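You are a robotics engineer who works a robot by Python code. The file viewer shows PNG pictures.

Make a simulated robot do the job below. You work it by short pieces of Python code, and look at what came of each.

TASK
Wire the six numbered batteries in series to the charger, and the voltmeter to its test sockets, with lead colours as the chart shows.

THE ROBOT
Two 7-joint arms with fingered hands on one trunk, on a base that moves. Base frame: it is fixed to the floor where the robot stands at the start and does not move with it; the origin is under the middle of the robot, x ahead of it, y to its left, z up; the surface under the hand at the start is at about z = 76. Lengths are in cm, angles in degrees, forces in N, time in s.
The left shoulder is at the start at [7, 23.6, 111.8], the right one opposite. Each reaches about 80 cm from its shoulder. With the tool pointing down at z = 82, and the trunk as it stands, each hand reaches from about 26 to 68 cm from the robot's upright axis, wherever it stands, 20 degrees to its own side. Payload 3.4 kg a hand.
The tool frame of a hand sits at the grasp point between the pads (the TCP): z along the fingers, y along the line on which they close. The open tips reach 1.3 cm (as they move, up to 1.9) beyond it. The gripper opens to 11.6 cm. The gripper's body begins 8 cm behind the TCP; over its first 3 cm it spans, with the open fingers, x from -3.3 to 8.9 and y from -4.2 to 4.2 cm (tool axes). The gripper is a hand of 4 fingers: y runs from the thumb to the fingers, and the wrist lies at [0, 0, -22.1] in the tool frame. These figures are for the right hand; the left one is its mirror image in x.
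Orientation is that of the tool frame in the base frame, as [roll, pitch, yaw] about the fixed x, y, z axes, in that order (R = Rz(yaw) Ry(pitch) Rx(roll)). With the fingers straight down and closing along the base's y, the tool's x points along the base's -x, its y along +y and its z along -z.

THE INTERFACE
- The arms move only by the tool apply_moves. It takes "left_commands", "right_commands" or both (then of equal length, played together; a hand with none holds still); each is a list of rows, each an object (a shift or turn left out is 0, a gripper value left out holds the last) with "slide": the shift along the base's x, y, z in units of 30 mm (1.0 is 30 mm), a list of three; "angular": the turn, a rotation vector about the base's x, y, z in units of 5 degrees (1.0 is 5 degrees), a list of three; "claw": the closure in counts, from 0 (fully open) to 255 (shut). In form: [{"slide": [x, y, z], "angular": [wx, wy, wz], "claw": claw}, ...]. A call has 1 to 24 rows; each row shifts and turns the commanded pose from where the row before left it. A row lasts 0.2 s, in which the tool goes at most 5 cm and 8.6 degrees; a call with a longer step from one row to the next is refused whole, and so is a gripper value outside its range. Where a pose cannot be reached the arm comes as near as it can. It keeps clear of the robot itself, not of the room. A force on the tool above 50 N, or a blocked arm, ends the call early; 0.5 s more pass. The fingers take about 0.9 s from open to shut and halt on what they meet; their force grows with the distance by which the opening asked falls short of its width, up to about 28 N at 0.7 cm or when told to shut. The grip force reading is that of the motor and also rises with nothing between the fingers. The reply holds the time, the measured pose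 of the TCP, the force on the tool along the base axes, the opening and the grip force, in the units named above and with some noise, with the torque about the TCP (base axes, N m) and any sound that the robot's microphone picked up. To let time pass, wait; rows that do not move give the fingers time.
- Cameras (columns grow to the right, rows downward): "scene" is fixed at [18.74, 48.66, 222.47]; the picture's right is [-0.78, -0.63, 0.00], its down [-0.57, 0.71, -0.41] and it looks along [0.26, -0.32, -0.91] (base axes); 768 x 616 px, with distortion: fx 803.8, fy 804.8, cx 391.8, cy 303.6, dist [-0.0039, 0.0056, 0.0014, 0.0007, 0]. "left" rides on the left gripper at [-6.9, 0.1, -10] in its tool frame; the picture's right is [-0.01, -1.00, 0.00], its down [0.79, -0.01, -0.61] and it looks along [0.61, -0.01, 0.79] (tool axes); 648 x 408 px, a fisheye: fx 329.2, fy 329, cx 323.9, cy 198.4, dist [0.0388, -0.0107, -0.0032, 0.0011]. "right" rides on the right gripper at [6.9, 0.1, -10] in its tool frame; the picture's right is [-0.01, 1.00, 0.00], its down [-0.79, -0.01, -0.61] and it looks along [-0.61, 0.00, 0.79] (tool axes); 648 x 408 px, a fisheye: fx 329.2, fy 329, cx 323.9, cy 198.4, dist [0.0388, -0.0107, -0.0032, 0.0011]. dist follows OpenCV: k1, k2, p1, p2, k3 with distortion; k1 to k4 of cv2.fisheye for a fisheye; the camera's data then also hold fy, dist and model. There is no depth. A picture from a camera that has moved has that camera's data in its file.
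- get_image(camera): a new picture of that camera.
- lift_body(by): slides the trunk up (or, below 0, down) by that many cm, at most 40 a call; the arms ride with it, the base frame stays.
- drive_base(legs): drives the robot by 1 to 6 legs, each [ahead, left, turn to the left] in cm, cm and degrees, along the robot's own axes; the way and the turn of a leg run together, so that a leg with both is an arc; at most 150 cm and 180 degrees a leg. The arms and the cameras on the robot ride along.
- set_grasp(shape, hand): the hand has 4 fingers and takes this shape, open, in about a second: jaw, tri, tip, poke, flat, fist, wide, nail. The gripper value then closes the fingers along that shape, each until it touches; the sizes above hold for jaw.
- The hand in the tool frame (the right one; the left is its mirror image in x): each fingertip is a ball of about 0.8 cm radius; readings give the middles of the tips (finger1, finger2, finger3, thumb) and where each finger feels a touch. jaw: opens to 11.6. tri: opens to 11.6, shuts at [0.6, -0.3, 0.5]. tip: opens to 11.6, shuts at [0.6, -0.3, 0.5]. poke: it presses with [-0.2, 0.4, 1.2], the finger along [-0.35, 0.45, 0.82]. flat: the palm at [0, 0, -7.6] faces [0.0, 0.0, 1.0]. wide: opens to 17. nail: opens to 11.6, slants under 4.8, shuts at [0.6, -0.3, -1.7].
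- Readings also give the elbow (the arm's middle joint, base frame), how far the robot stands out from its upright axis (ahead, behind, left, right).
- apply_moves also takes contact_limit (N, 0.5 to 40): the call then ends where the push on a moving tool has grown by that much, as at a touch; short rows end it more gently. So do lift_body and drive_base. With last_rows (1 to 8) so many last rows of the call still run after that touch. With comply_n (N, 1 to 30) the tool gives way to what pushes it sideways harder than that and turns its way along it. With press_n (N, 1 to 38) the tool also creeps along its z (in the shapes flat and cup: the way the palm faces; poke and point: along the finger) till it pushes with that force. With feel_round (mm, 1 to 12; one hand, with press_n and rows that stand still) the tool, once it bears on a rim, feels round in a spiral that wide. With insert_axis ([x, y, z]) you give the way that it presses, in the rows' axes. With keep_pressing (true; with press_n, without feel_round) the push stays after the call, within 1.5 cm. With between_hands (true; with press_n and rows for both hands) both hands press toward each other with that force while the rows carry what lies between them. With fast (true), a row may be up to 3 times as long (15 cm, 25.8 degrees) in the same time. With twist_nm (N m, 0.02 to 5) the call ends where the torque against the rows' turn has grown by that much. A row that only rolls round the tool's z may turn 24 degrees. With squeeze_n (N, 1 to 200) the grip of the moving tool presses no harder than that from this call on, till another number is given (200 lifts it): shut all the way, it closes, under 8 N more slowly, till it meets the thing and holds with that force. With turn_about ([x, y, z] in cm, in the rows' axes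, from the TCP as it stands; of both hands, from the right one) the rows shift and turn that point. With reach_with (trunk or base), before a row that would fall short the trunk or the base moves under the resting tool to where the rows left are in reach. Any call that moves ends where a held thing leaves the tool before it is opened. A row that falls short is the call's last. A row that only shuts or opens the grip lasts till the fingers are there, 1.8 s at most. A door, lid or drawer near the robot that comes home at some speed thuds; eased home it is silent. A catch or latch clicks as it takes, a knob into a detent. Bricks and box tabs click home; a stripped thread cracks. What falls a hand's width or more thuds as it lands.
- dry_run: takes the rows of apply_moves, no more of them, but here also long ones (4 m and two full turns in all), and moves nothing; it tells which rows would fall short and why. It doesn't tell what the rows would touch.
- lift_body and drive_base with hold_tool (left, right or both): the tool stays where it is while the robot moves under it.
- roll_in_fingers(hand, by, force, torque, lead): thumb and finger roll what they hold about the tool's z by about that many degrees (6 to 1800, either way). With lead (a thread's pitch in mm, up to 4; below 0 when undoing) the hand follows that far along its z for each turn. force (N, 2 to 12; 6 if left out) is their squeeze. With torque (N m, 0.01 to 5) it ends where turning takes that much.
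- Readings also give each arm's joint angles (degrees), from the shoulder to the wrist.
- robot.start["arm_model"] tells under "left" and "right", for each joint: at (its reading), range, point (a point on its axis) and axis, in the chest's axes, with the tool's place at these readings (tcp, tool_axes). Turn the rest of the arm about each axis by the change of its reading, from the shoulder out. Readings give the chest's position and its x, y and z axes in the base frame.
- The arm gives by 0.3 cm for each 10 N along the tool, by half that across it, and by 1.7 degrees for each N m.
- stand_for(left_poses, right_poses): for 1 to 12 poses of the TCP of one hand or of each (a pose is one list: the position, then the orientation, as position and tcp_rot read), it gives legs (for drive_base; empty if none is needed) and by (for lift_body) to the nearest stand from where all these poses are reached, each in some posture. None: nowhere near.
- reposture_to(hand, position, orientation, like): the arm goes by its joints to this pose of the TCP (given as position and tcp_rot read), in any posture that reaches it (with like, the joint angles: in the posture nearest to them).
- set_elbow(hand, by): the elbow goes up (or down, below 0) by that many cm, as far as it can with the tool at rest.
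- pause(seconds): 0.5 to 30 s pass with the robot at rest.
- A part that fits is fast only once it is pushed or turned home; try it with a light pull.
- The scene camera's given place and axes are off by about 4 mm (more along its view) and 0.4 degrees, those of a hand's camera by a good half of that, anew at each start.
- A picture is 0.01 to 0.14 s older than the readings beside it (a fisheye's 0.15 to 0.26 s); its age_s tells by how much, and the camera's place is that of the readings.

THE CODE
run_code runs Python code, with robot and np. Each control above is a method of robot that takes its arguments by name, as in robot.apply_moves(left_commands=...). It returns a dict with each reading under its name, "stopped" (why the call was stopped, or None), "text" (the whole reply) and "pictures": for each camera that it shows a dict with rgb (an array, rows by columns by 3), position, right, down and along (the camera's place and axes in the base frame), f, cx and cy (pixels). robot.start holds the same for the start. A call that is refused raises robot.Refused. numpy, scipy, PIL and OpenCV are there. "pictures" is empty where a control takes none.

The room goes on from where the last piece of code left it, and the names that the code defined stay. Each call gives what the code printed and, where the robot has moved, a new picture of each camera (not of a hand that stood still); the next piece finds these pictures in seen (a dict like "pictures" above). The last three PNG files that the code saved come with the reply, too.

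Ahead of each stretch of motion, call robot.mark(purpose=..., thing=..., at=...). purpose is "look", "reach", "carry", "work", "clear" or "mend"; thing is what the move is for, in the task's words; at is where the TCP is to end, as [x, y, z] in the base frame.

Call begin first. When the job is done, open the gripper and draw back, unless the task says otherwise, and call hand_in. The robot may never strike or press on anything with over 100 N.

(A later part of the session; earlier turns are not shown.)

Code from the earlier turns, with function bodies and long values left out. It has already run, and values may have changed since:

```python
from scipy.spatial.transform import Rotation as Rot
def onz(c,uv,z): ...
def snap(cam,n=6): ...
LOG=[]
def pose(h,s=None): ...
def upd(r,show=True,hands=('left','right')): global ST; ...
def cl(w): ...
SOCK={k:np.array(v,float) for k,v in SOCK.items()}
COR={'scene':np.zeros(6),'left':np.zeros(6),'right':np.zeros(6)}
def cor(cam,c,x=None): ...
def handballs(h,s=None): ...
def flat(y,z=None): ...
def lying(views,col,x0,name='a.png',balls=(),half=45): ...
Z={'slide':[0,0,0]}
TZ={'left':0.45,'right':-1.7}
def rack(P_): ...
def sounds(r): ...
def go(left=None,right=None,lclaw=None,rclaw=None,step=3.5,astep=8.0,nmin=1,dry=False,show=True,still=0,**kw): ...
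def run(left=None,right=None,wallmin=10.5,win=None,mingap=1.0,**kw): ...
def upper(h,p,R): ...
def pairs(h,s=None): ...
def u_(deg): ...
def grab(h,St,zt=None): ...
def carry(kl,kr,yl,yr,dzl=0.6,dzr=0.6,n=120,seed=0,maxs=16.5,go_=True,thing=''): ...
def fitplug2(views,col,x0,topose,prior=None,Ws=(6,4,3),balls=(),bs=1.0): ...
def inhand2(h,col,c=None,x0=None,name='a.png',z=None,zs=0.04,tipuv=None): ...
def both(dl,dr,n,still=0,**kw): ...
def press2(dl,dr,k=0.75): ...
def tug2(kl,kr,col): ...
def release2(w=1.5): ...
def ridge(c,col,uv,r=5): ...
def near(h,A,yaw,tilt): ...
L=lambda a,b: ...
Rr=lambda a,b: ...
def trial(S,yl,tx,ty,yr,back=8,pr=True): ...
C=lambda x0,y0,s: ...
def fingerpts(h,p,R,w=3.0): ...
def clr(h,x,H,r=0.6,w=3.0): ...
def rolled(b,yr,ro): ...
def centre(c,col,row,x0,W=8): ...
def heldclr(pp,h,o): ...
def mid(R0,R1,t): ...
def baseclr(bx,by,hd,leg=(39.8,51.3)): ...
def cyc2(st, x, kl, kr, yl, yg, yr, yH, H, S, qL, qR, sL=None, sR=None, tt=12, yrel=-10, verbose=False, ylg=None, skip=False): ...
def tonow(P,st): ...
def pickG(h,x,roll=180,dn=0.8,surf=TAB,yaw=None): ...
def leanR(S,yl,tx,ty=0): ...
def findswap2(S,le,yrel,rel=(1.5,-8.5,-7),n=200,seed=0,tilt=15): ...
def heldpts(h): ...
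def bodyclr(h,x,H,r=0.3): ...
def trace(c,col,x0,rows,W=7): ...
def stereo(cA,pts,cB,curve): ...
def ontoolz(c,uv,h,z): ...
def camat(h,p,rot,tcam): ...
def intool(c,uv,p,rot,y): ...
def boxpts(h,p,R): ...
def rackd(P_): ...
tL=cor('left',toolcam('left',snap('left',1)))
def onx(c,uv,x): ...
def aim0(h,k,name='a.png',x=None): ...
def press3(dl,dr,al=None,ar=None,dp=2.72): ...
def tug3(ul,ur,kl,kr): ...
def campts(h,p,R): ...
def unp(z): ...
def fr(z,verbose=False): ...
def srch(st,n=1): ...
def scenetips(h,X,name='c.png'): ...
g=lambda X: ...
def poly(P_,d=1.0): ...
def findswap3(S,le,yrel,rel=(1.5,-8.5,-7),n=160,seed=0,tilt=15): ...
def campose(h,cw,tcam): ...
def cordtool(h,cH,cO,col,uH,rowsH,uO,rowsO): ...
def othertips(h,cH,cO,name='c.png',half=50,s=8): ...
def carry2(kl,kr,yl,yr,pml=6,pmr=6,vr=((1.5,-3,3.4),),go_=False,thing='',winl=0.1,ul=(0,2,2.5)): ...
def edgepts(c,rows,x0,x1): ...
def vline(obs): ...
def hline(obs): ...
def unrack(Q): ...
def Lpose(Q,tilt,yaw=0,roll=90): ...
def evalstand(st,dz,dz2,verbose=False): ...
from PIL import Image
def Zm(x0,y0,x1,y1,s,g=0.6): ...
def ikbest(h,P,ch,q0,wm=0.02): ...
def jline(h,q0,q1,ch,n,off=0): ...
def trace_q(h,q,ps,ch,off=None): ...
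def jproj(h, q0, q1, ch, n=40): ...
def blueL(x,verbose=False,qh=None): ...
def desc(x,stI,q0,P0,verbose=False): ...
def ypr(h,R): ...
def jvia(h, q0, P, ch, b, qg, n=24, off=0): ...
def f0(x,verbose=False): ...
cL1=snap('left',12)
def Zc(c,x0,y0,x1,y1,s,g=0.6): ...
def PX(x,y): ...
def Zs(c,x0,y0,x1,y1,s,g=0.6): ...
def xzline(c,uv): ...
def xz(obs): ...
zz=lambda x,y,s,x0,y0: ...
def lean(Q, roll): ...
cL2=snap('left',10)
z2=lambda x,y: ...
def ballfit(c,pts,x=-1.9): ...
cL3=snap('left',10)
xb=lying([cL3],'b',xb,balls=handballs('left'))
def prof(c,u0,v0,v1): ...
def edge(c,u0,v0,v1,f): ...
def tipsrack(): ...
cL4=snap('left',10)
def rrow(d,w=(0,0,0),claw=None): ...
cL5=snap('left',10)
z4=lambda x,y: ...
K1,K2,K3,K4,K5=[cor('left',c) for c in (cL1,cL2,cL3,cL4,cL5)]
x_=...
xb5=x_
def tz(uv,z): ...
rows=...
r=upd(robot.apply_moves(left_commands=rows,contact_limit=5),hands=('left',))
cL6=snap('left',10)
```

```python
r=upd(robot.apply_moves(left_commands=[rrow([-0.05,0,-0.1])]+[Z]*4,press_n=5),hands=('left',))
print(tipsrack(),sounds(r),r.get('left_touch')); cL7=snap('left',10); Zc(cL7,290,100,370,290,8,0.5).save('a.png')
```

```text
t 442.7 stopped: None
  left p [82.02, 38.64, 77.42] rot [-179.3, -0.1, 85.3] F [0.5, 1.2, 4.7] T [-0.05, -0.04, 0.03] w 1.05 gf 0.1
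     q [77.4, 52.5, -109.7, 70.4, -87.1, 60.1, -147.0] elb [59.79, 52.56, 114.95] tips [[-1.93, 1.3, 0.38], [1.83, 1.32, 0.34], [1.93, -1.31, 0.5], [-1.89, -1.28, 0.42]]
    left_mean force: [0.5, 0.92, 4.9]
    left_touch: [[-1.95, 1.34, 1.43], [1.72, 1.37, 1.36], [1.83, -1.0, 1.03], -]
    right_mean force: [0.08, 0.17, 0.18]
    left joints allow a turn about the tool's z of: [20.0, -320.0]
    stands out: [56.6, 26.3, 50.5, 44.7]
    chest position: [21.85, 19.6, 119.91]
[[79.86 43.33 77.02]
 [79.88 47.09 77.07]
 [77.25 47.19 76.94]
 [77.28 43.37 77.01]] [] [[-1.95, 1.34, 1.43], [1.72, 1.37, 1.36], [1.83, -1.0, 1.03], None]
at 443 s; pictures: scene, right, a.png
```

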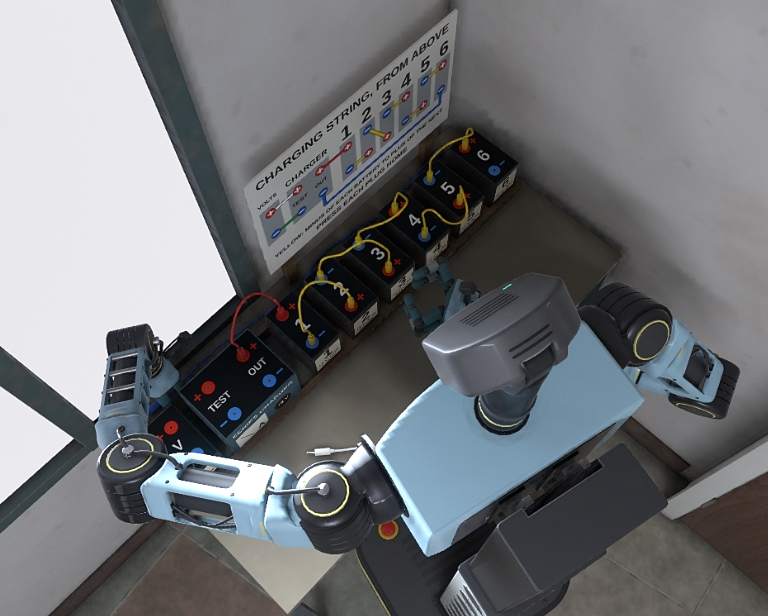

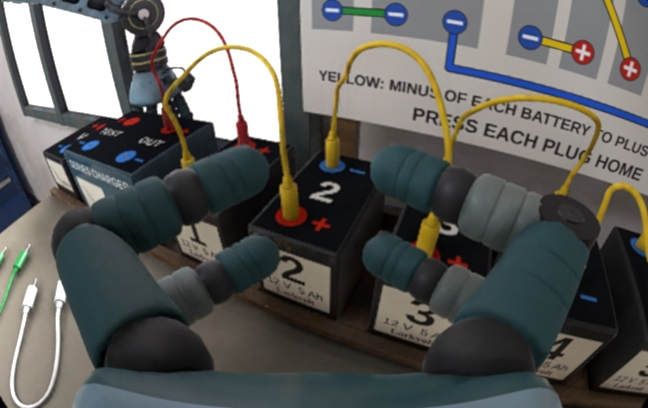

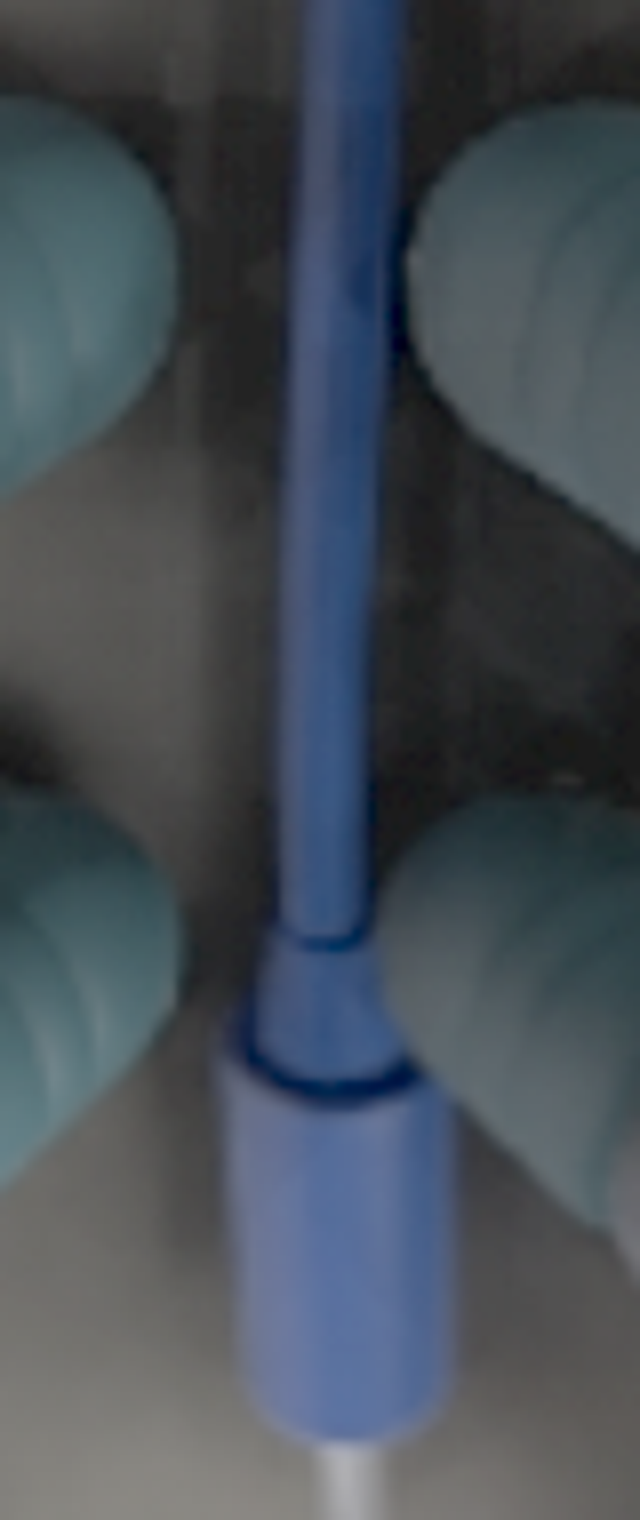

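```python
r=upd(robot.apply_moves(left_commands=[{'claw':255}]+[Z]*3,press_n=5,squeeze_n=7),hands=('left',)); print(pairs('left'),r.get('left_touch'))
cL8=snap('left',8)
robot.mark(purpose='carry',thing='blue lead: out from behind the rack',at=[float(v) for v in Lpose([75,51,157],95,-30,170)[0]])
r=upd(robot.apply_moves(left_commands=[rrow([0.03,0,0.4]),rrow([0.05,0,0.6],[0,-0.3,0]),rrow([0,0,0.7],[0,-0.3,0]),rrow([0,0,0.5]),Z,Z]),hands=('left',)); print(pairs('left'),r.get('left_touch'),sounds(r))
cL9=snap('left',8); a=np.hstack([np.array(Zc(c,280,60,380,310,6,0.5)) for c in (cL8,cL9)]); Image.fromarray(a).save('a.png')
```

```text
t 444.4 stopped: None
  left p [82.0, 38.61, 77.48] rot [-179.3, 0.0, 85.3] F [1.6, 0.9, 5.8] T [-0.04, -0.1, 0.03] w 0.03 gf 5.0
     q [77.5, 52.6, -109.6, 70.6, -87.1, 60.1, -146.9] elb [59.75, 52.24, 114.85] tips [[-1.93, 0.72, 0.64], [1.93, 0.75, 0.53], [1.93, -0.71, 0.54], [-2.0, -0.48, 0.49]]
    left_mean force: [1.47, 1.18, 6.6]
    left_touch: [-, [1.96, 0.36, 0.76], [1.98, -0.2, 0.8], -]
    right_mean force: [0.16, -0.01, -0.18]
    left joints allow a turn about the tool's z of: [20.0, -320.0]
    stands out: [56.1, 26.3, 50.5, 44.7]
    chest position: [21.86, 19.59, 119.91]
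(1.46, 1.2) [None, [1.96, 0.36, 0.76], [1.98, -0.2, 0.8], None]
t 445.7 stopped: None
  left p [82.06, 38.68, 79.36] rot [-179.9, -0.1, 85.3] F [-0.2, 0.6, -0.7] T [0.02, -0.01, 0.0] w 0.03 gf 3.1
     q [80.0, 55.1, -109.4, 74.7, -88.5, 61.9, -145.3] elb [59.24, 53.27, 115.98] tips [[-1.93, 0.72, 0.64], [1.93, 0.75, 0.53], [1.93, -0.71, 0.54], [-2.0, -0.48, 0.49]]
    left_mean force: [-0.77, 0.28, -0.25]
    left_touch: [-, [1.95, 0.35, 0.79], [1.95, -0.16, 0.77], -]
    right_mean force: [0.31, 0.37, 0.25]
    left joints allow a turn about the tool's z of: [20.0, -310.0]
    stands out: [56.0, 26.3, 51.3, 44.7]
    chest position: [21.88, 19.51, 119.97]
(1.46, 1.2) [None, [1.95, 0.35, 0.79], [1.95, -0.16, 0.77], None] []
at 446 s; pictures: scene, right, left, a.png
```

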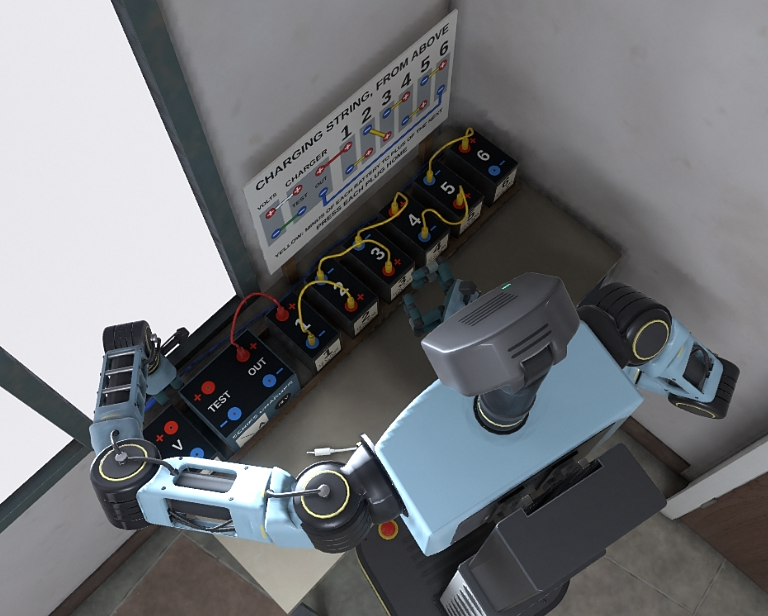

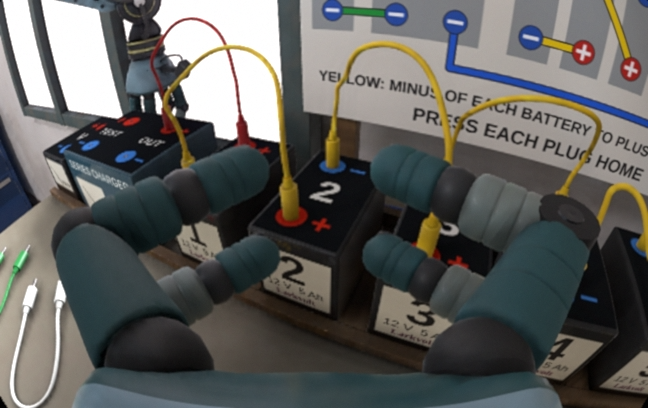

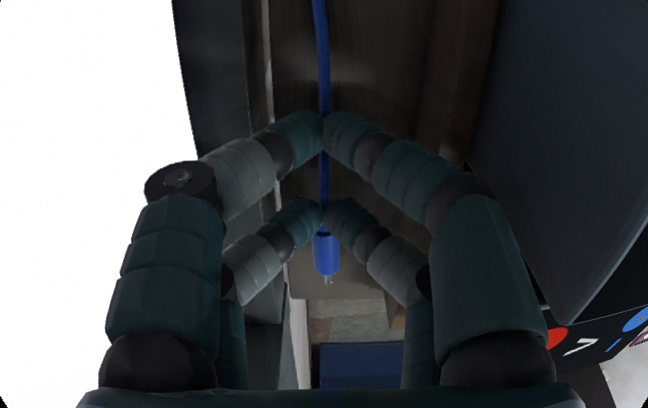

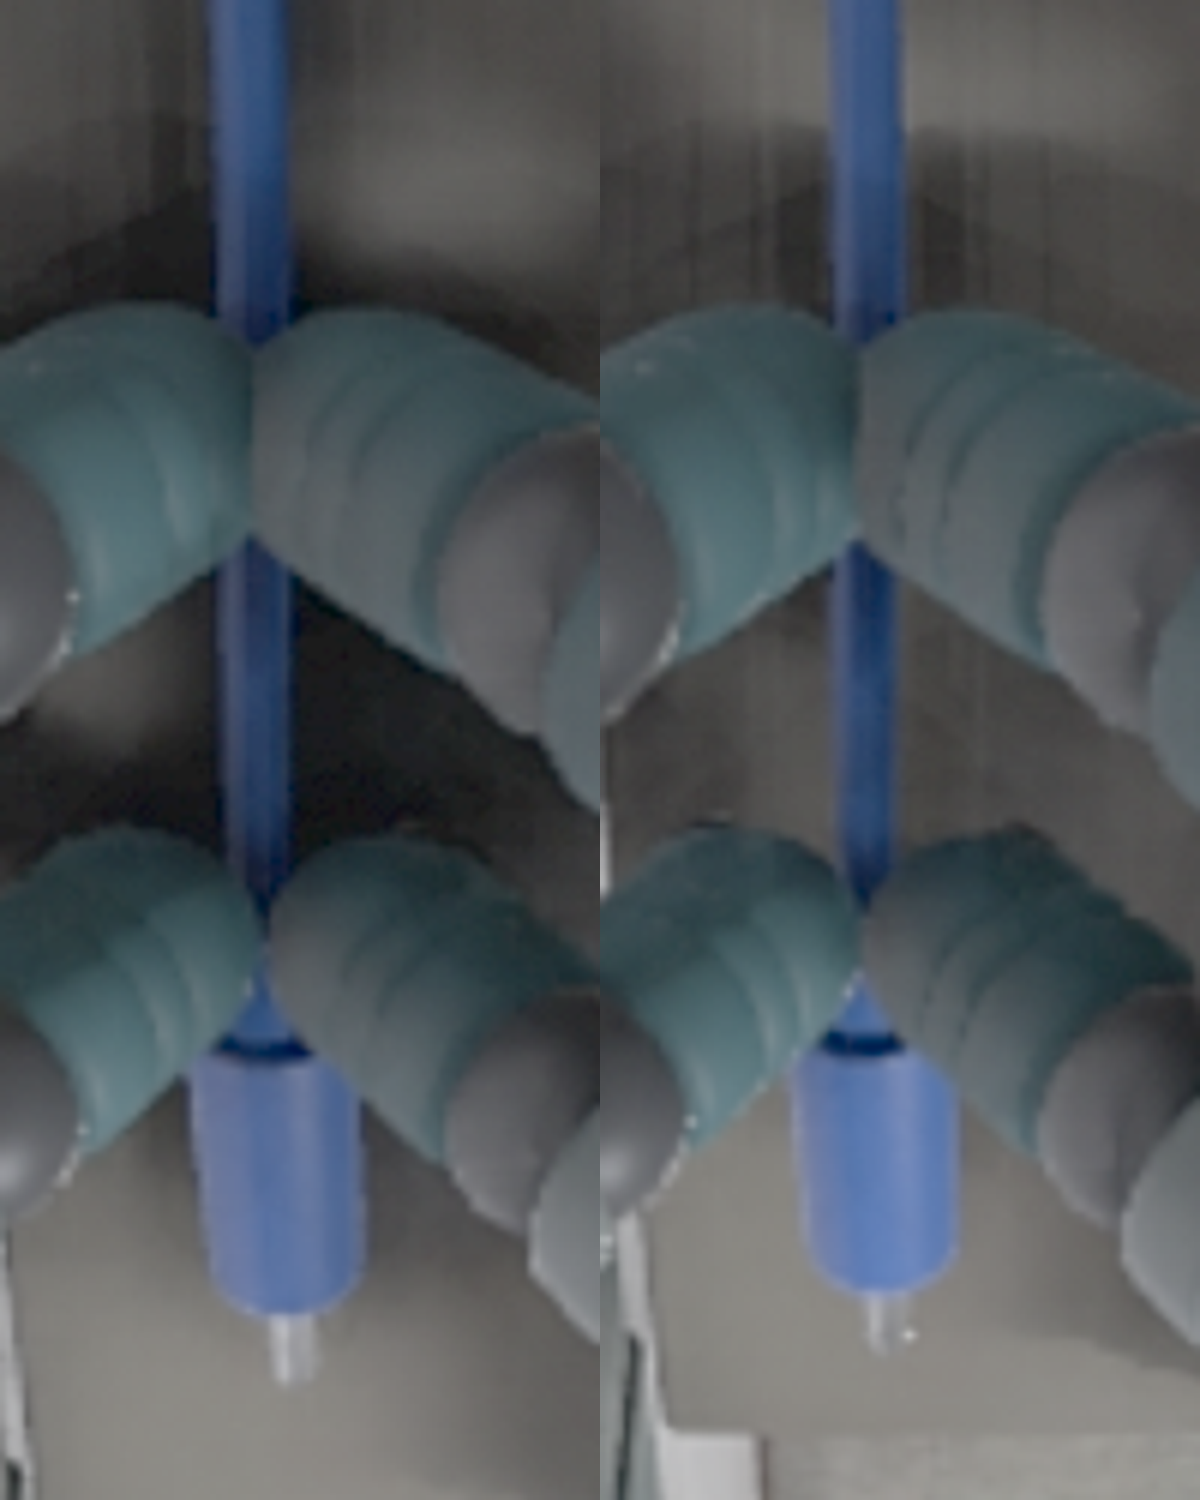

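```python
def pit(Q,pitch,yaw=0):
    # left hand upright, camera toward -Y; pitch: wrist leans to +Y; yaw about the vertical
    R=Rot.from_euler('z',yaw,degrees=True).as_matrix()@Rot.from_rotvec(np.radians(-pitch)*unrack([1,0,0])).as_matrix()@Lpose(Q,0)[1]; return unrack(Q)-R@np.array([1.9,0,TZ['left']]),R
P_=pit([70.4,49.5,86.1],9,7); print(rack(P_[0]+P_[1]@[0,0,-22.1]),rack(upper('left',*P_)))
w=[pit([78.45,47.3,82],0),pit([78.3,47.7,86.5],1),pit([76.5,48.5,90.3],4,2),pit([72.8,49.3,91],7,5),pit([70.6,49.5,88.6],9,7),P_]
robot.mark(purpose='mend',thing='blue lead: rest the plug on the voltmeter for a deeper pinch',at=[float(v) for v in P_[0]])
r=run(w,step=2.0,astep=4,mingap=0.3,still=2); print(pairs('left'),r.get('left_touch'),sounds(r),tipsrack())
cLa=snap('left',8); Zc(cLa,164,0,484,330,4,0.6).save('a.png'); csa=snap('scene',8); Zc(csa,110,320,290,470,7,0.6).save('b.png')
```

```text
[[ 70.2   51.14 108.67]] [[70.86 45.77 86.69]]
 left q [  89   82 -109  104  -88   65 -138] elb [ 51.  62. 119.] elb zmin 117 wall(elb,wrist) 99.3 85.6 wrist zmin 102 margin 27 err 0.0 dq 5
 rows 11 hand gap 37.1
t 448.4 stopped: None
  left p [74.3, 41.7, 86.83] rot [-179.8, 8.8, 92.3] F [0.2, 0.9, -0.4] T [0.03, 0.0, 0.01] w 0.03 gf 7.0
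     q [85.7, 81.6, -105.1, 104.1, -88.7, 65.3, -137.4] elb [51.06, 62.61, 118.64] tips [[-1.89, 0.65, 0.52], [1.98, 0.61, 0.48], [1.95, -0.39, 0.4], [-2.0, -0.48, 0.49]]
    left_mean force: [0.67, -0.4, -0.36]
    right_mean force: [-0.01, -0.25, 0.02]
    left joints allow a turn about the tool's z of: [30.0, -310.0]
    stands out: [47.7, 26.3, 56.5, 44.6]
    chest position: [21.85, 19.55, 119.97]
    heard: thud
(1.0, 1.13) None ['heard: thud'] [[71.5  45.82 86.6 ]
 [70.99 49.62 86.05]
 [70.   49.48 86.14]
 [70.39 45.58 86.65]]
at 448 s; pictures: scene, right, left, a.png, b.png
```

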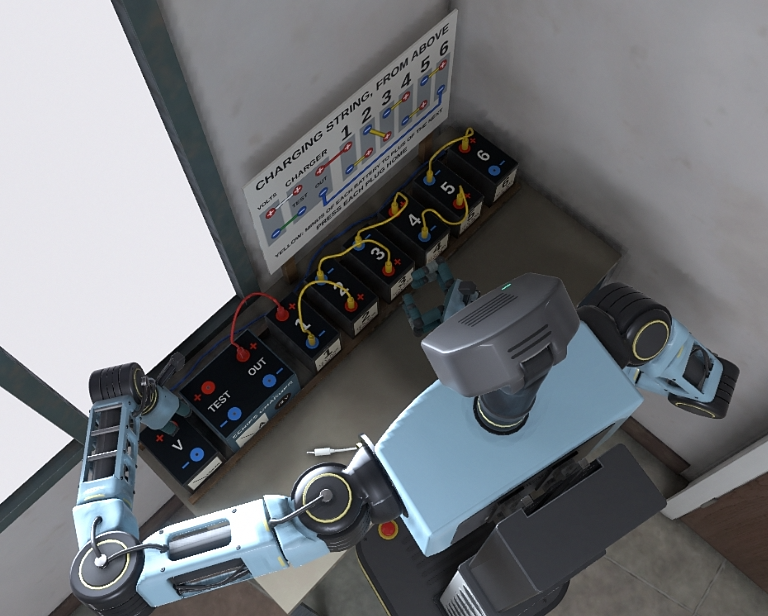

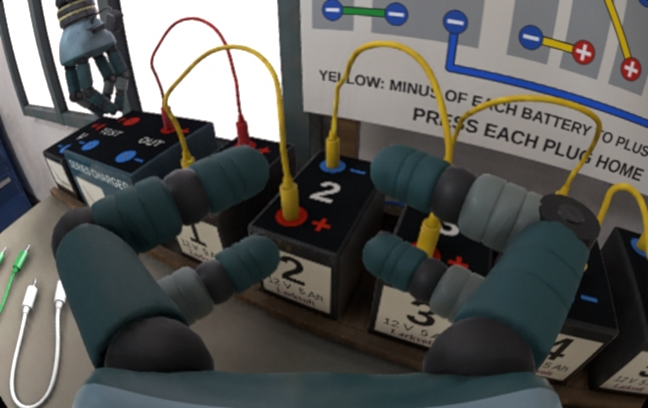

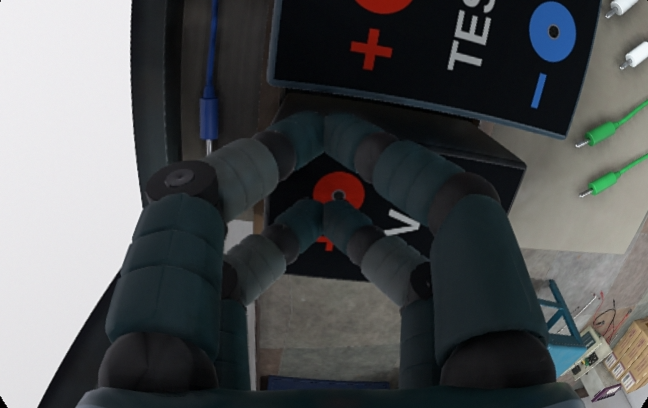

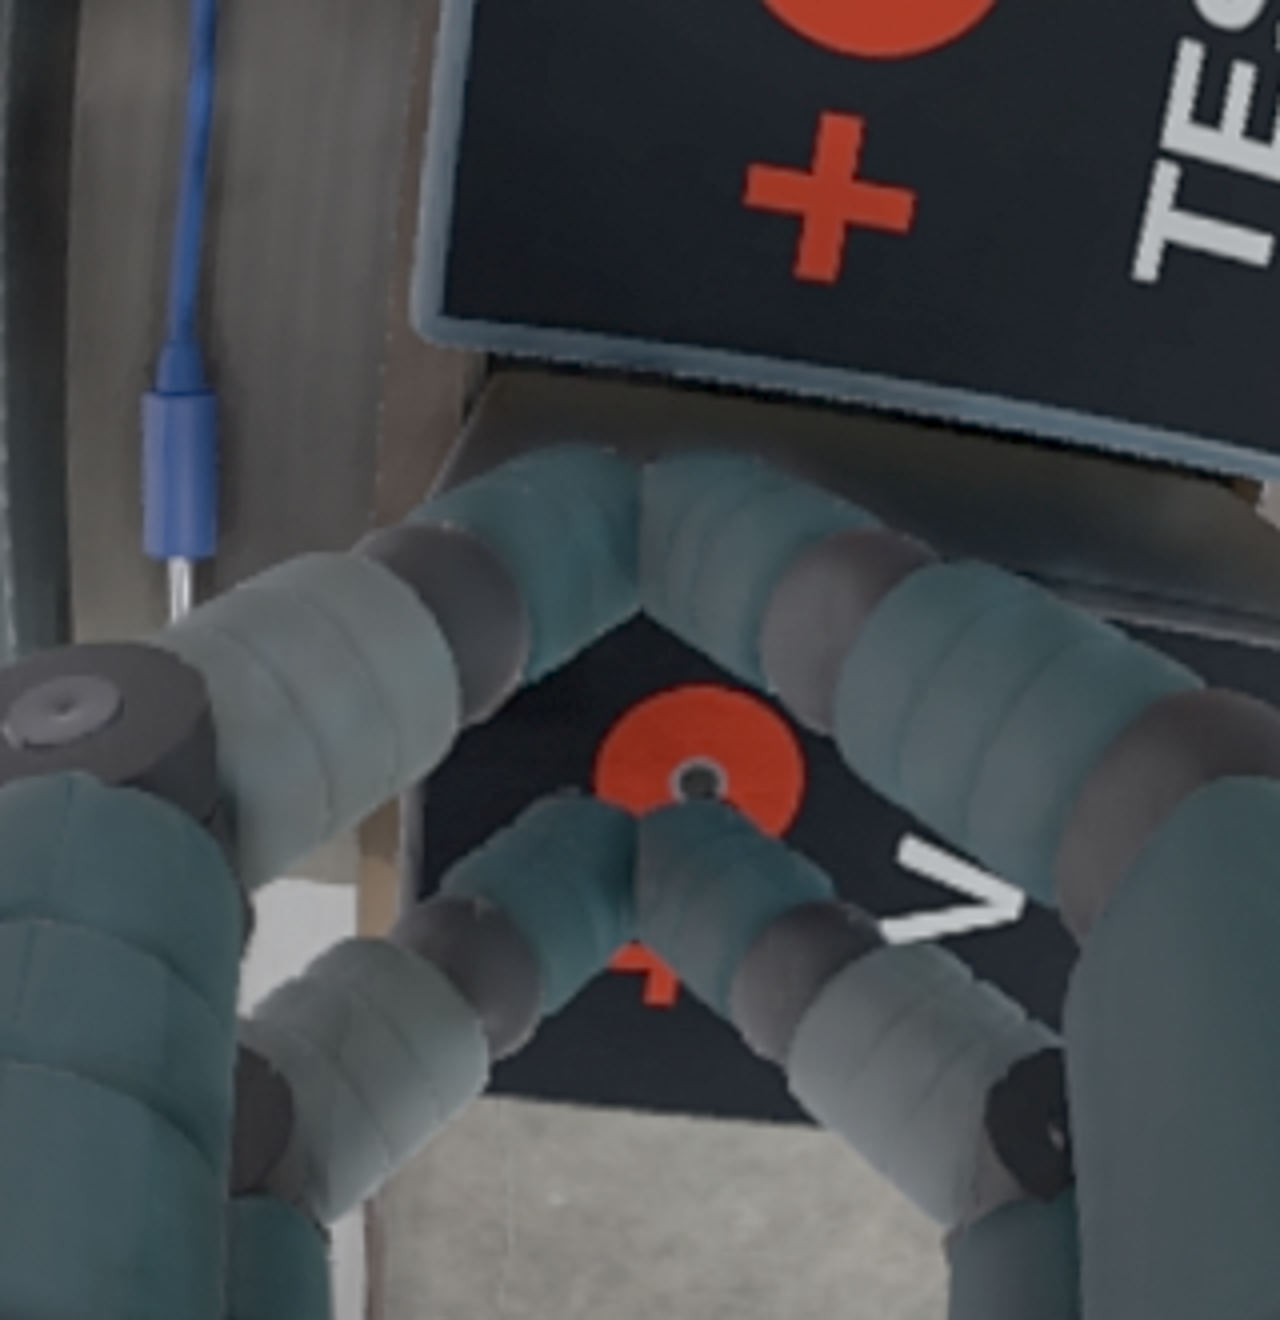

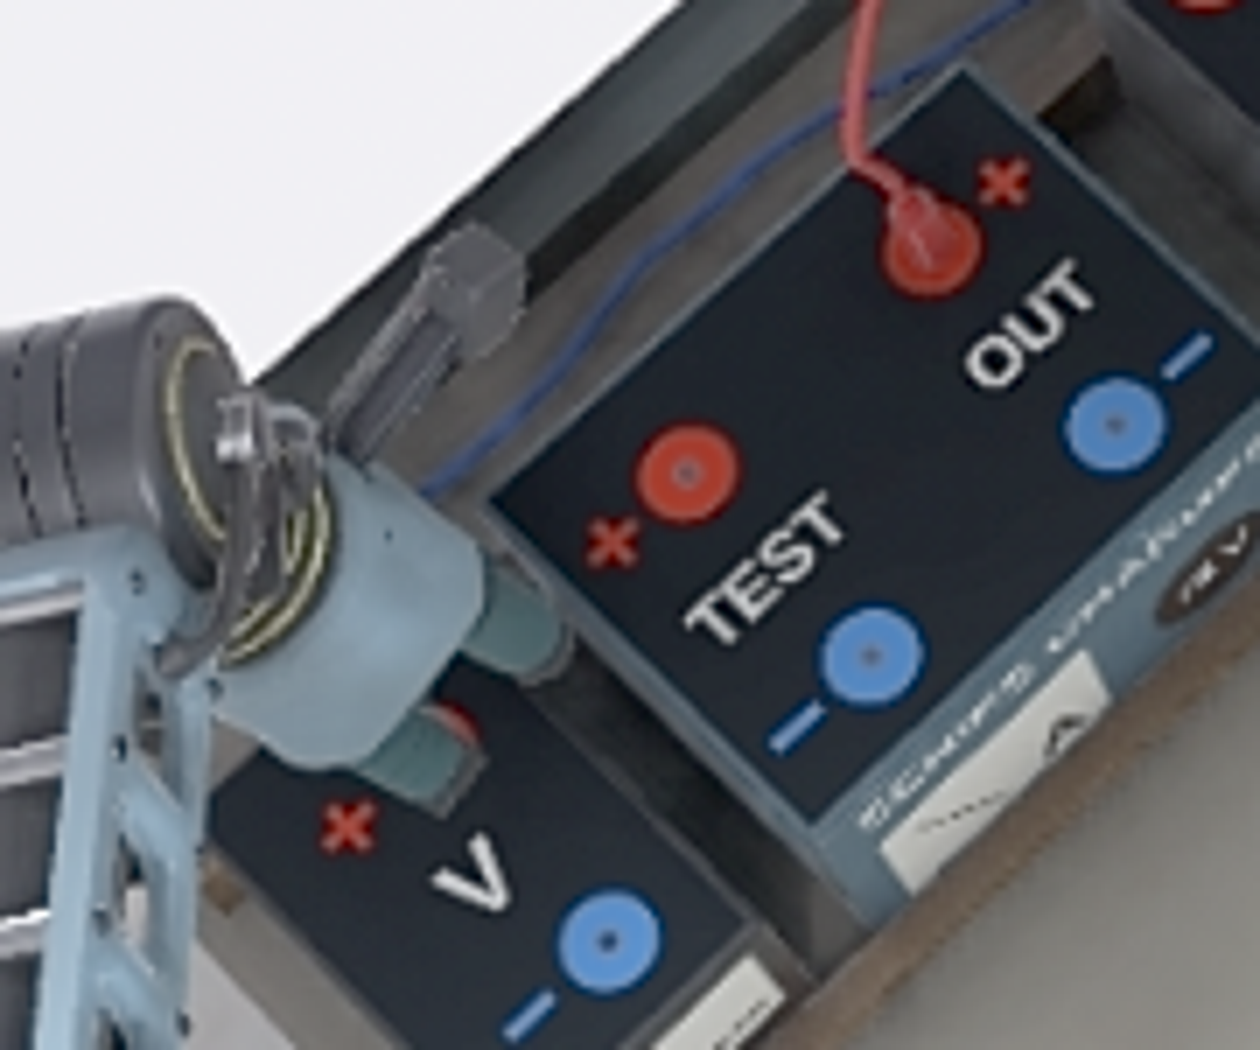

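```python
Ka=cor('left',cLa); p_=onz(Ka,(209,138),76.65); xb=lying([Ka],'b',[p_[0],p_[1],83]); print(rack(flat(xb)[0]))
im2=cLa['rgb'].astype(float); B=np.clip(im2[...,2]-(im2[...,0]+im2[...,1])/2-8,0,None)
for v in list(range(2,138,10)):
    row=B[v-1:v+2,195:230].mean(0); m=row>row.max()*0.4; u=195+(np.arange(35)[m]*row[m]).sum()/row[m].sum()
    print(v,round(u,1),m.sum(),rack(onz(Ka,(u,v),76.3 if v<60 else 76.5 if v<85 else 76.65))[0].round(2))
print('V+',rack(onz(Ka,z4(697,782),84)),'table edge',rack(onz(Ka,z4(310,881),76.05)),'volt rear',rack(onz(Ka,z4(399,850),84)),'volt end',rack(onz(Ka,z4(600,1105),84)),'charger end',rack(onz(Ka,z4(700,385),86)))
for l in LOG:
    if l['time']<80 and (l.get('right_touch') or l.get('left_touch')):
        for h in ('left','right'):
            if l.get(h+'_touch'):
                T=np.array(l[h+'_fingertips']); print(l['time'],h,l[h+'_shape'],'z %.2f'%l[h+'_position'][2],'gf %.0f'%l[h+'_gripper_force'],pairs(h,l),T[:,2].round(2).tolist(),str(l[h+'_touch'])[:130])
```

```text
plug face [82.11 43.6  76.65] heading 86.2 n [38] rms 0.34
[[78.24 50.21 76.65]]
2 214.3 6 [78.37 41.3  76.3 ]
12 213.9 5 [78.34 41.94 76.3 ]
22 213.6 6 [78.31 42.59 76.3 ]
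32 213.0 5 [78.3  43.23 76.3 ]
42 211.7 6 [78.35 43.88 76.3 ]
52 211.1 5 [78.34 44.53 76.3 ]
62 210.4 6 [78.29 45.16 76.5 ]
72 209.5 6 [78.32 45.82 76.5 ]
82 208.5 6 [78.36 46.48 76.5 ]
92 208.3 10 [78.31 47.12 76.65]
102 208.4 16 [78.28 47.79 76.65]
112 208.3 16 [78.28 48.48 76.65]
122 208.4 16 [78.26 49.17 76.65]
132 208.4 16 [78.25 49.88 76.65]
V+ [[69.75 49.67 84.  ]] table edge [[75.92 56.99 76.05]] volt rear [[73.14 51.06 84.  ]] volt end [[70.26 54.75 84.  ]] charger end [[70.56 44.77 86.  ]]
17.0 right nail z 75.56 gf 5 (1.87, 1.21) [-1.84, -1.87, -1.77, -1.83] [None, [-1.86, 0.54, -1.42], [-1.88, -0.44, -1.43], None]
18.7 right nail z 75.31 gf 0 (3.8, 3.77) [-1.68, -1.73, -1.65, -1.65] [None, None, None, [1.89, -1.66, -0.79]]
19.6 right nail z 75.27 gf 0 (3.82, 3.77) [-1.68, -1.73, -1.85, -1.65] [[1.94, 1.72, -0.83], [-1.8, 1.77, -0.83], None, [1.92, -1.64, -0.9]]
20.5 right nail z 75.31 gf 0 (2.49, 1.97) [-1.82, -1.73, -1.7, -1.75] [None, [-1.84, 0.64, -1.4], [-1.78, -0.72, -1.49], None]
21.6 right nail z 75.31 gf 5 (2.27, 1.1) [-1.71, -1.88, -1.81, -1.66] [None, [-1.95, 0.59, -1.61], [-1.93, -0.6, -1.62], None]
22.9 right nail z 78.08 gf 5 (2.23, 1.24) [-1.58, -1.88, -1.69, -1.59] [None, [-1.8, 0.57, -1.53], [-1.9, -0.62, -1.51], None]
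23.5 right nail z 78.08 gf 4 (2.23, 1.24) [-1.58, -1.88, -1.69, -1.59] [None, [-1.83, 0.56, -1.46], [-1.89, -0.62, -1.46], None]
24.4 right nail z 78.07 gf 5 (2.23, 1.24) [-1.58, -1.88, -1.69, -1.59] [None, [-1.79, 0.58, -1.47], [-1.91, -0.58, -1.46], None]
26.4 right nail z 81.54 gf 5 (2.23, 1.24) [-1.58, -1.88, -1.69, -1.59] [None, [-1.81, 0.73, -1.52], [-1.93, -0.55, -1.51], None]
28.6 right nail z 81.08 gf 5 (2.29, 1.24) [-1.58, -1.88, -1.79, -1.59] [None, [-1.87, 0.59, -1.54], [-1.82, -0.63, -1.5], None]
29.8 right nail z 81.06 gf 5 (2.29, 1.24) [-1.58, -1.88, -1.79, -1.59] [None, [-1.77, 0.61, -1.49], [-1.86, -0.68, -1.5], None]
30.8 left tip z 77.50 gf 0 (4.03, 4.09) [0.37, 0.38, 0.42, 0.34] [[-1.85, 2.08, 1.31], [1.79, 2.08, 1.37], [1.82, -2.21, 1.23], [-1.96, -2.22, 1.29]]
30.8 right nail z 81.19 gf 5 (2.29, 1.24) [-1.58, -1.88, -1.79, -1.59] [None, [-1.78, 0.5, -1.5], [-1.92, -0.67, -1.5], None]
32.1 left tip z 77.53 gf 0 (2.53, 1.91) [0.41, 0.36, 0.43, 0.41] [None, [1.76, 1.17, 1.05], [1.87, -1.16, 1.14], None]
32.1 right nail z 81.19 gf 5 (2.29, 1.24) [-1.58, -1.88, -1.79, -1.59] [None, [-1.75, 0.59, -1.51], [-1.85, -0.59, -1.51], None]
33.4 left tip z 77.65 gf 5 (2.03, 1.06) [0.5, 0.25, 0.31, 0.49] [None, [1.95, 0.48, 0.69], [1.9, -0.62, 0.6], None]
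33.4 right nail z 81.19 gf 5 (2.29, 1.24) [-1.58, -1.88, -1.79, -1.59] [None, [-1.79, 0.48, -1.46], [-1.94, -0.57, -1.54], None]
35.0 right nail z 81.19 gf 5 (2.29, 1.24) [-1.58, -1.88, -1.79, -1.59] [None, [-1.81, 0.53, -1.44], [-1.96, -0.54, -1.49], None]
36.7 right nail z 81.18 gf 6 (2.29, 1.24) [-1.58, -1.88, -1.79, -1.59] [None, [-1.75, 0.49, -1.46], [-1.94, -0.58, -1.46], None]
38.8 right nail z 96.19 gf 5 (2.29, 1.34) [-1.67, -1.88, -1.79, -1.59] [None, [-1.81, 0.51, -1.46], [-1.77, -0.59, -1.53], None]
43.7 right nail z 96.43 gf 5 (2.29, 1.32) [-1.57, -1.88, -1.79, -1.59] [None, [-1.74, 0.56, -1.55], [-1.75, -0.54, -1.46], None]
65.8 left tip z 97.07 gf 15 (1.94, 1.16) [0.5, 0.41, 0.35, 0.5] [None, [1.84, 0.69, 0.36], [1.93, -0.56, 0.28], None]
68.4 left tip z 91.58 gf 15 (1.94, 1.16) [0.5, 0.41, 0.35, 0.5] [None, [1.87, 0.67, 0.25], [1.97, -0.53, -0.02], None]
70.8 left tip z 90.12 gf 15 (1.94, 1.08) [0.59, 0.41, 0.35, 0.5] [None, [1.84, 0.73, 0.15], [1.86, -0.39, 0.14], None]
71.5 left tip z 90.54 gf 15 (1.94, 1.08) [0.59, 0.41, 0.35, 0.5] [None, [1.81, 0.72, 0.19], [1.85, -0.36, 0.16], None]
at 448 s; pictures: a.png
```

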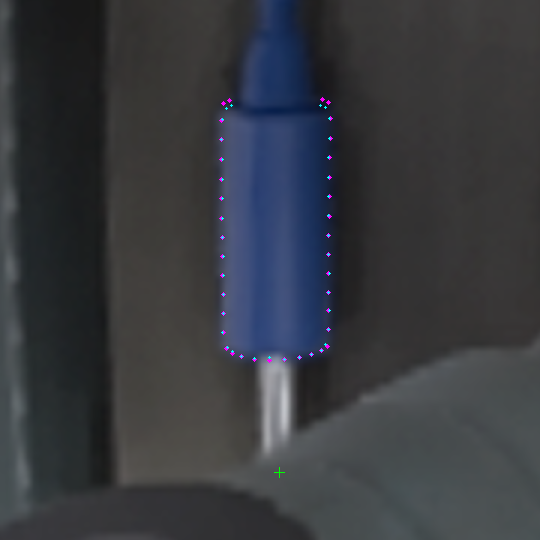

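```python
def pr(Q,pitch,roll):
    R=Rot.from_rotvec(np.radians(roll)*unrack([0,1,0])).as_matrix()@pit(Q,pitch)[1]; return unrack(Q)-R@np.array([1.9,0,TZ['left']]),R
print('mullion side',rack(onz(K3,z2(530,597),77.2)),rack(onz(K5,(262,343),77.2)))
robot.mark(purpose='mend',thing='blue lead: pinch its plug body',at=[float(v) for v in pr([78.38,48.7,76.95],5,1.3)[0]])
w=[pit([72.5,49.3,87.6],8,5),pr([76.3,49,87.6],6,0),pr([78.2,48.8,85.5],5,0.5),pr([78.5,48.7,83.2],5,1.0)]
r=run(w,lclaw=cl(1.15),step=2.0,astep=4,mingap=0.3,show=False)
r=go([pr([78.45,48.7,78.6],5,1.2)],step=0.6,astep=2,contact_limit=3,still=3)
print(tipsrack(),sounds(r),r.get('left_touch')); cLb=snap('left',10); Zc(cLb,164,0,484,330,4,0.5).save('b.png'); Kb=cor('left',cLb); xb=lying([Kb],'b',xb,balls=handballs('left')); print(rack(flat(xb)[0]))
F_,a_=flat(xb); p_,R_=pose('left'); print('in tool',R_.T@(F_-a_*1.5-p_),R_.T@a_)
```

```text
mullion side [[82.74 58.63 77.2 ]] [[82.22 58.67 77.2 ]]
 left q [  82   62 -105   77  -84   67 -152] elb [ 58.  56. 117.] elb zmin 117 wall(elb,wrist) 101.0 89.1 wrist zmin 106 margin 20 err 0.0 dq 6
 rows 6 hand gap 37.0
t 452.9 stopped: None
  left p [81.85, 40.32, 79.29] rot [-179.0, 5.2, 85.4] F [-0.1, -0.5, -0.4] T [0.0, 0.0, 0.02] w 1.19 gf 0.0
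     q [78.4, 57.8, -108.6, 71.8, -81.2, 59.6, -154.0] elb [58.65, 54.41, 115.71] tips [[-1.9, 1.38, 0.53], [1.87, 1.35, 0.43], [1.95, -1.37, 0.51], [-1.92, -1.34, 0.31]]
    left_mean force: [-0.04, -0.01, -0.25]
    right_mean force: [-0.22, 0.38, -0.18]
    left joints allow a turn about the tool's z of: [20.0, -330.0]
    stands out: [56.0, 26.3, 52.1, 44.5]
    chest position: [21.88, 19.61, 120.21]
[[79.63 44.98 78.91]
 [79.59 48.74 78.67]
 [76.87 48.81 78.63]
 [76.91 44.98 79.18]] [] None
plug face [82.05 43.64 76.65] heading 86.5 n [31] rms 0.31
[[78.18 50.24 76.65]]
in tool [2.05 0.   2.46] [ 1.   -0.02 -0.09]
at 453 s; pictures: scene, right, left, b.png, a.png
```

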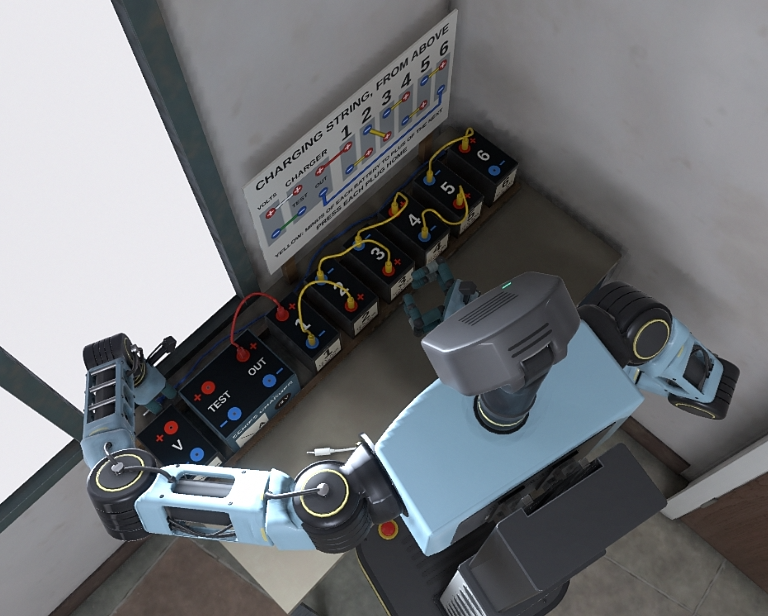

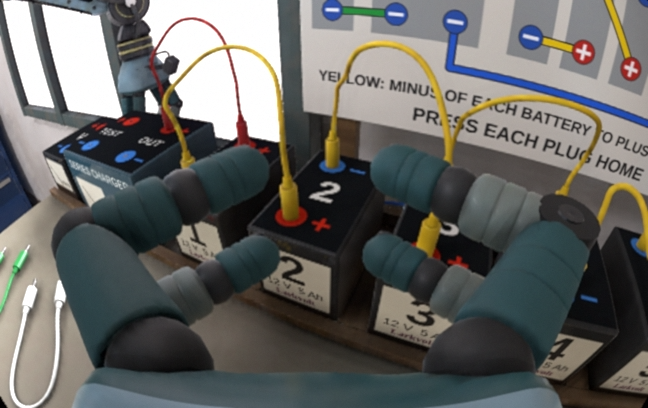

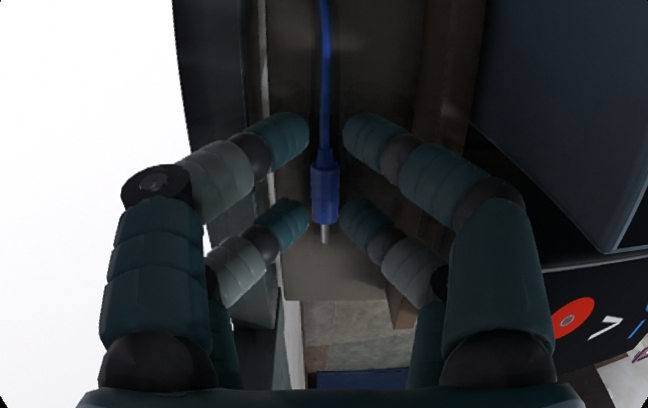

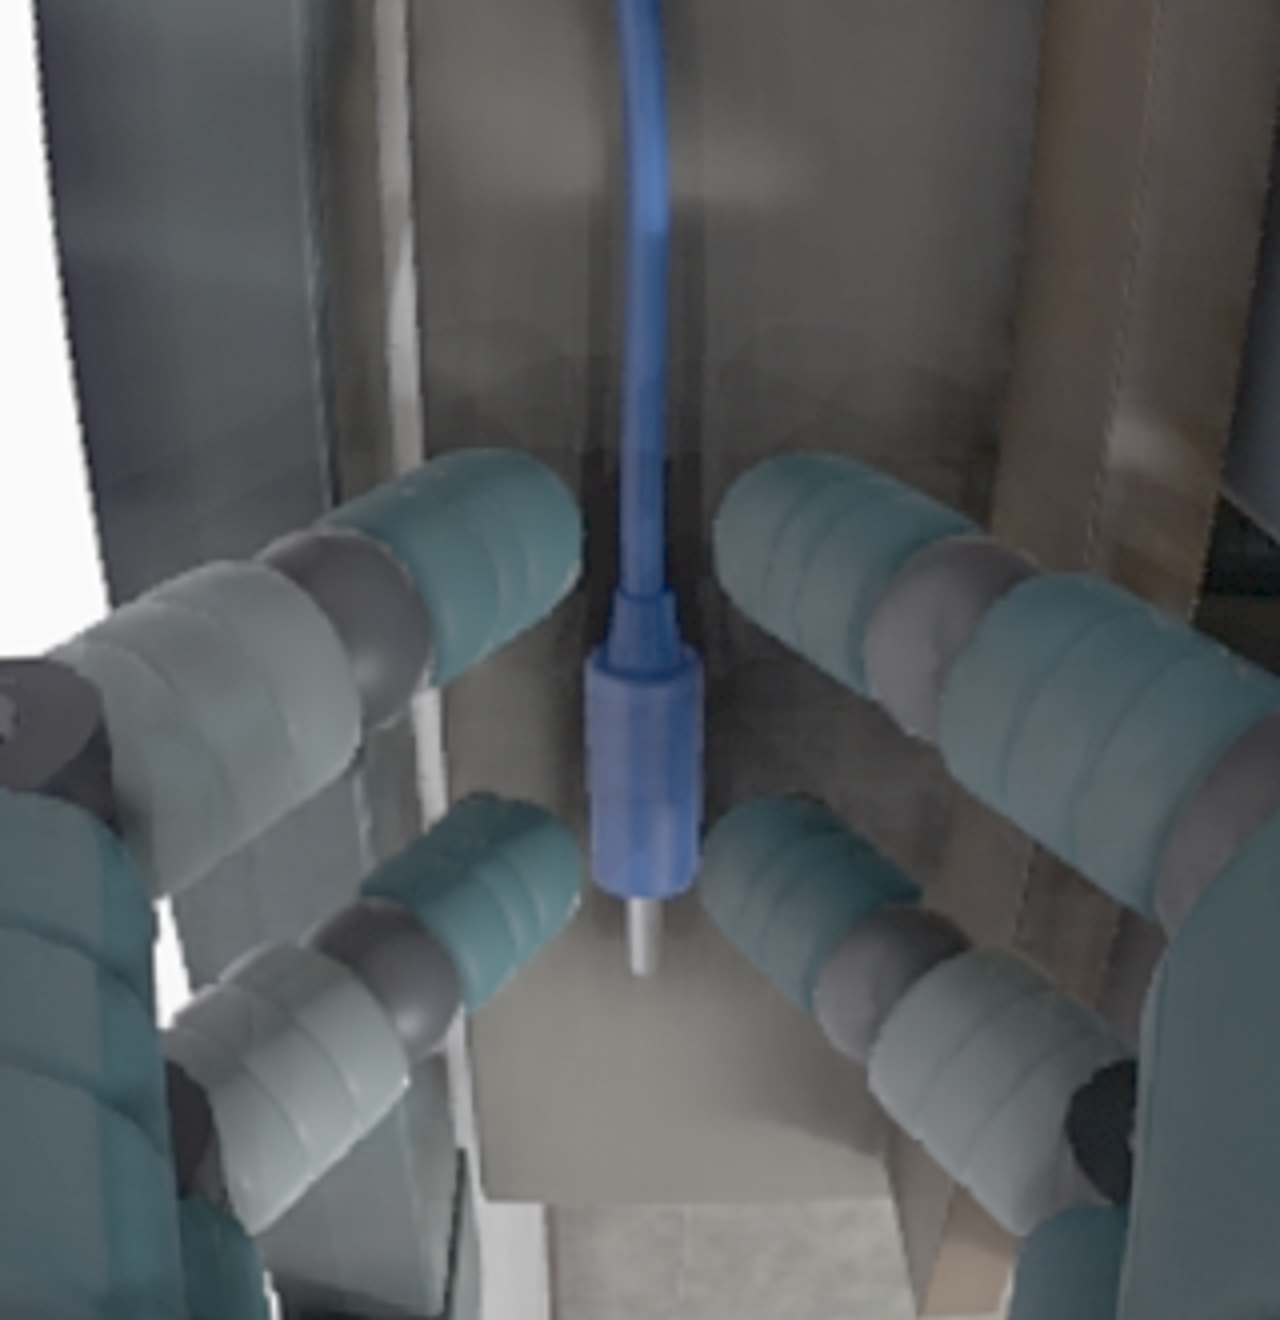

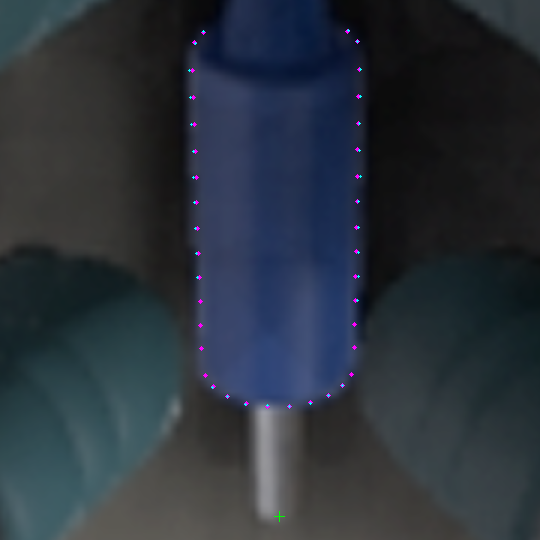

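```python
r=upd(robot.apply_moves(left_commands=[rrow([-0.02,0,-0.6]),rrow([-0.02,0,-0.6]),rrow([0,0,-0.45])],contact_limit=5),False); print(r['stopped'],r.get('left_touch'))
r=upd(robot.apply_moves(left_commands=[Z]*5,press_n=9),False); print(r['left_position'],r['left_mean force'],r.get('left_touch'),r['left_fingertips'],tipsrack())
if r['left_mean force'][2]>5:
    r=upd(robot.apply_moves(left_commands=[{'claw':255}]+[Z]*2,press_n=9,squeeze_n=4),hands=('left',)); print(pairs('left'),r.get('left_touch'),tipsrack())
cLc=snap('left',8); Zc(cLc,280,60,380,310,6,0.5).save('a.png')
```

```text
None None
[81.84, 40.25, 77.52] [0.7, 0.64, 7.05] [None, [2.32, 1.43, 1.29], [2.33, -1.47, 1.36], None] [[-1.9, 1.38, 0.53], [1.87, 1.33, 0.38], [1.95, -1.37, 0.51], [-1.92, -1.34, 0.31]] [[79.63 44.91 77.12]
 [79.57 48.68 76.97]
 [76.87 48.75 76.87]
 [76.91 44.91 77.38]]
t 456.8 stopped: None
  left p [81.85, 40.23, 77.56] rot [-179.2, 4.6, 85.4] F [0.6, 1.2, 9.0] T [0.17, -0.07, 0.0] w 0.16 gf 3.8
     q [76.1, 55.8, -108.6, 69.3, -81.4, 57.7, -154.2] elb [58.96, 53.81, 115.29] tips [[-1.84, 0.56, 0.39], [1.89, 1.19, 0.5], [1.88, -1.03, 0.46], [-1.93, -0.62, 0.41]]
    left_mean force: [1.37, 0.95, 8.22]
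    left_touch: [-, [2.12, 1.0, 1.01], [1.98, -0.73, 0.89], -]
    right_mean force: [0.15, 0.49, 0.23]
    left joints allow a turn about the tool's z of: [10.0, -330.0]
    stands out: [55.5, 26.3, 51.5, 44.6]
    chest position: [21.69, 19.51, 120.34]
(2.22, 1.18) [None, [2.12, 1.0, 1.01], [1.98, -0.73, 0.89], None] [[78.82 44.96 77.31]
 [79.44 48.67 76.89]
 [77.22 48.66 76.97]
 [77.64 44.87 77.31]]
at 457 s; pictures: scene, right, left, a.png
```

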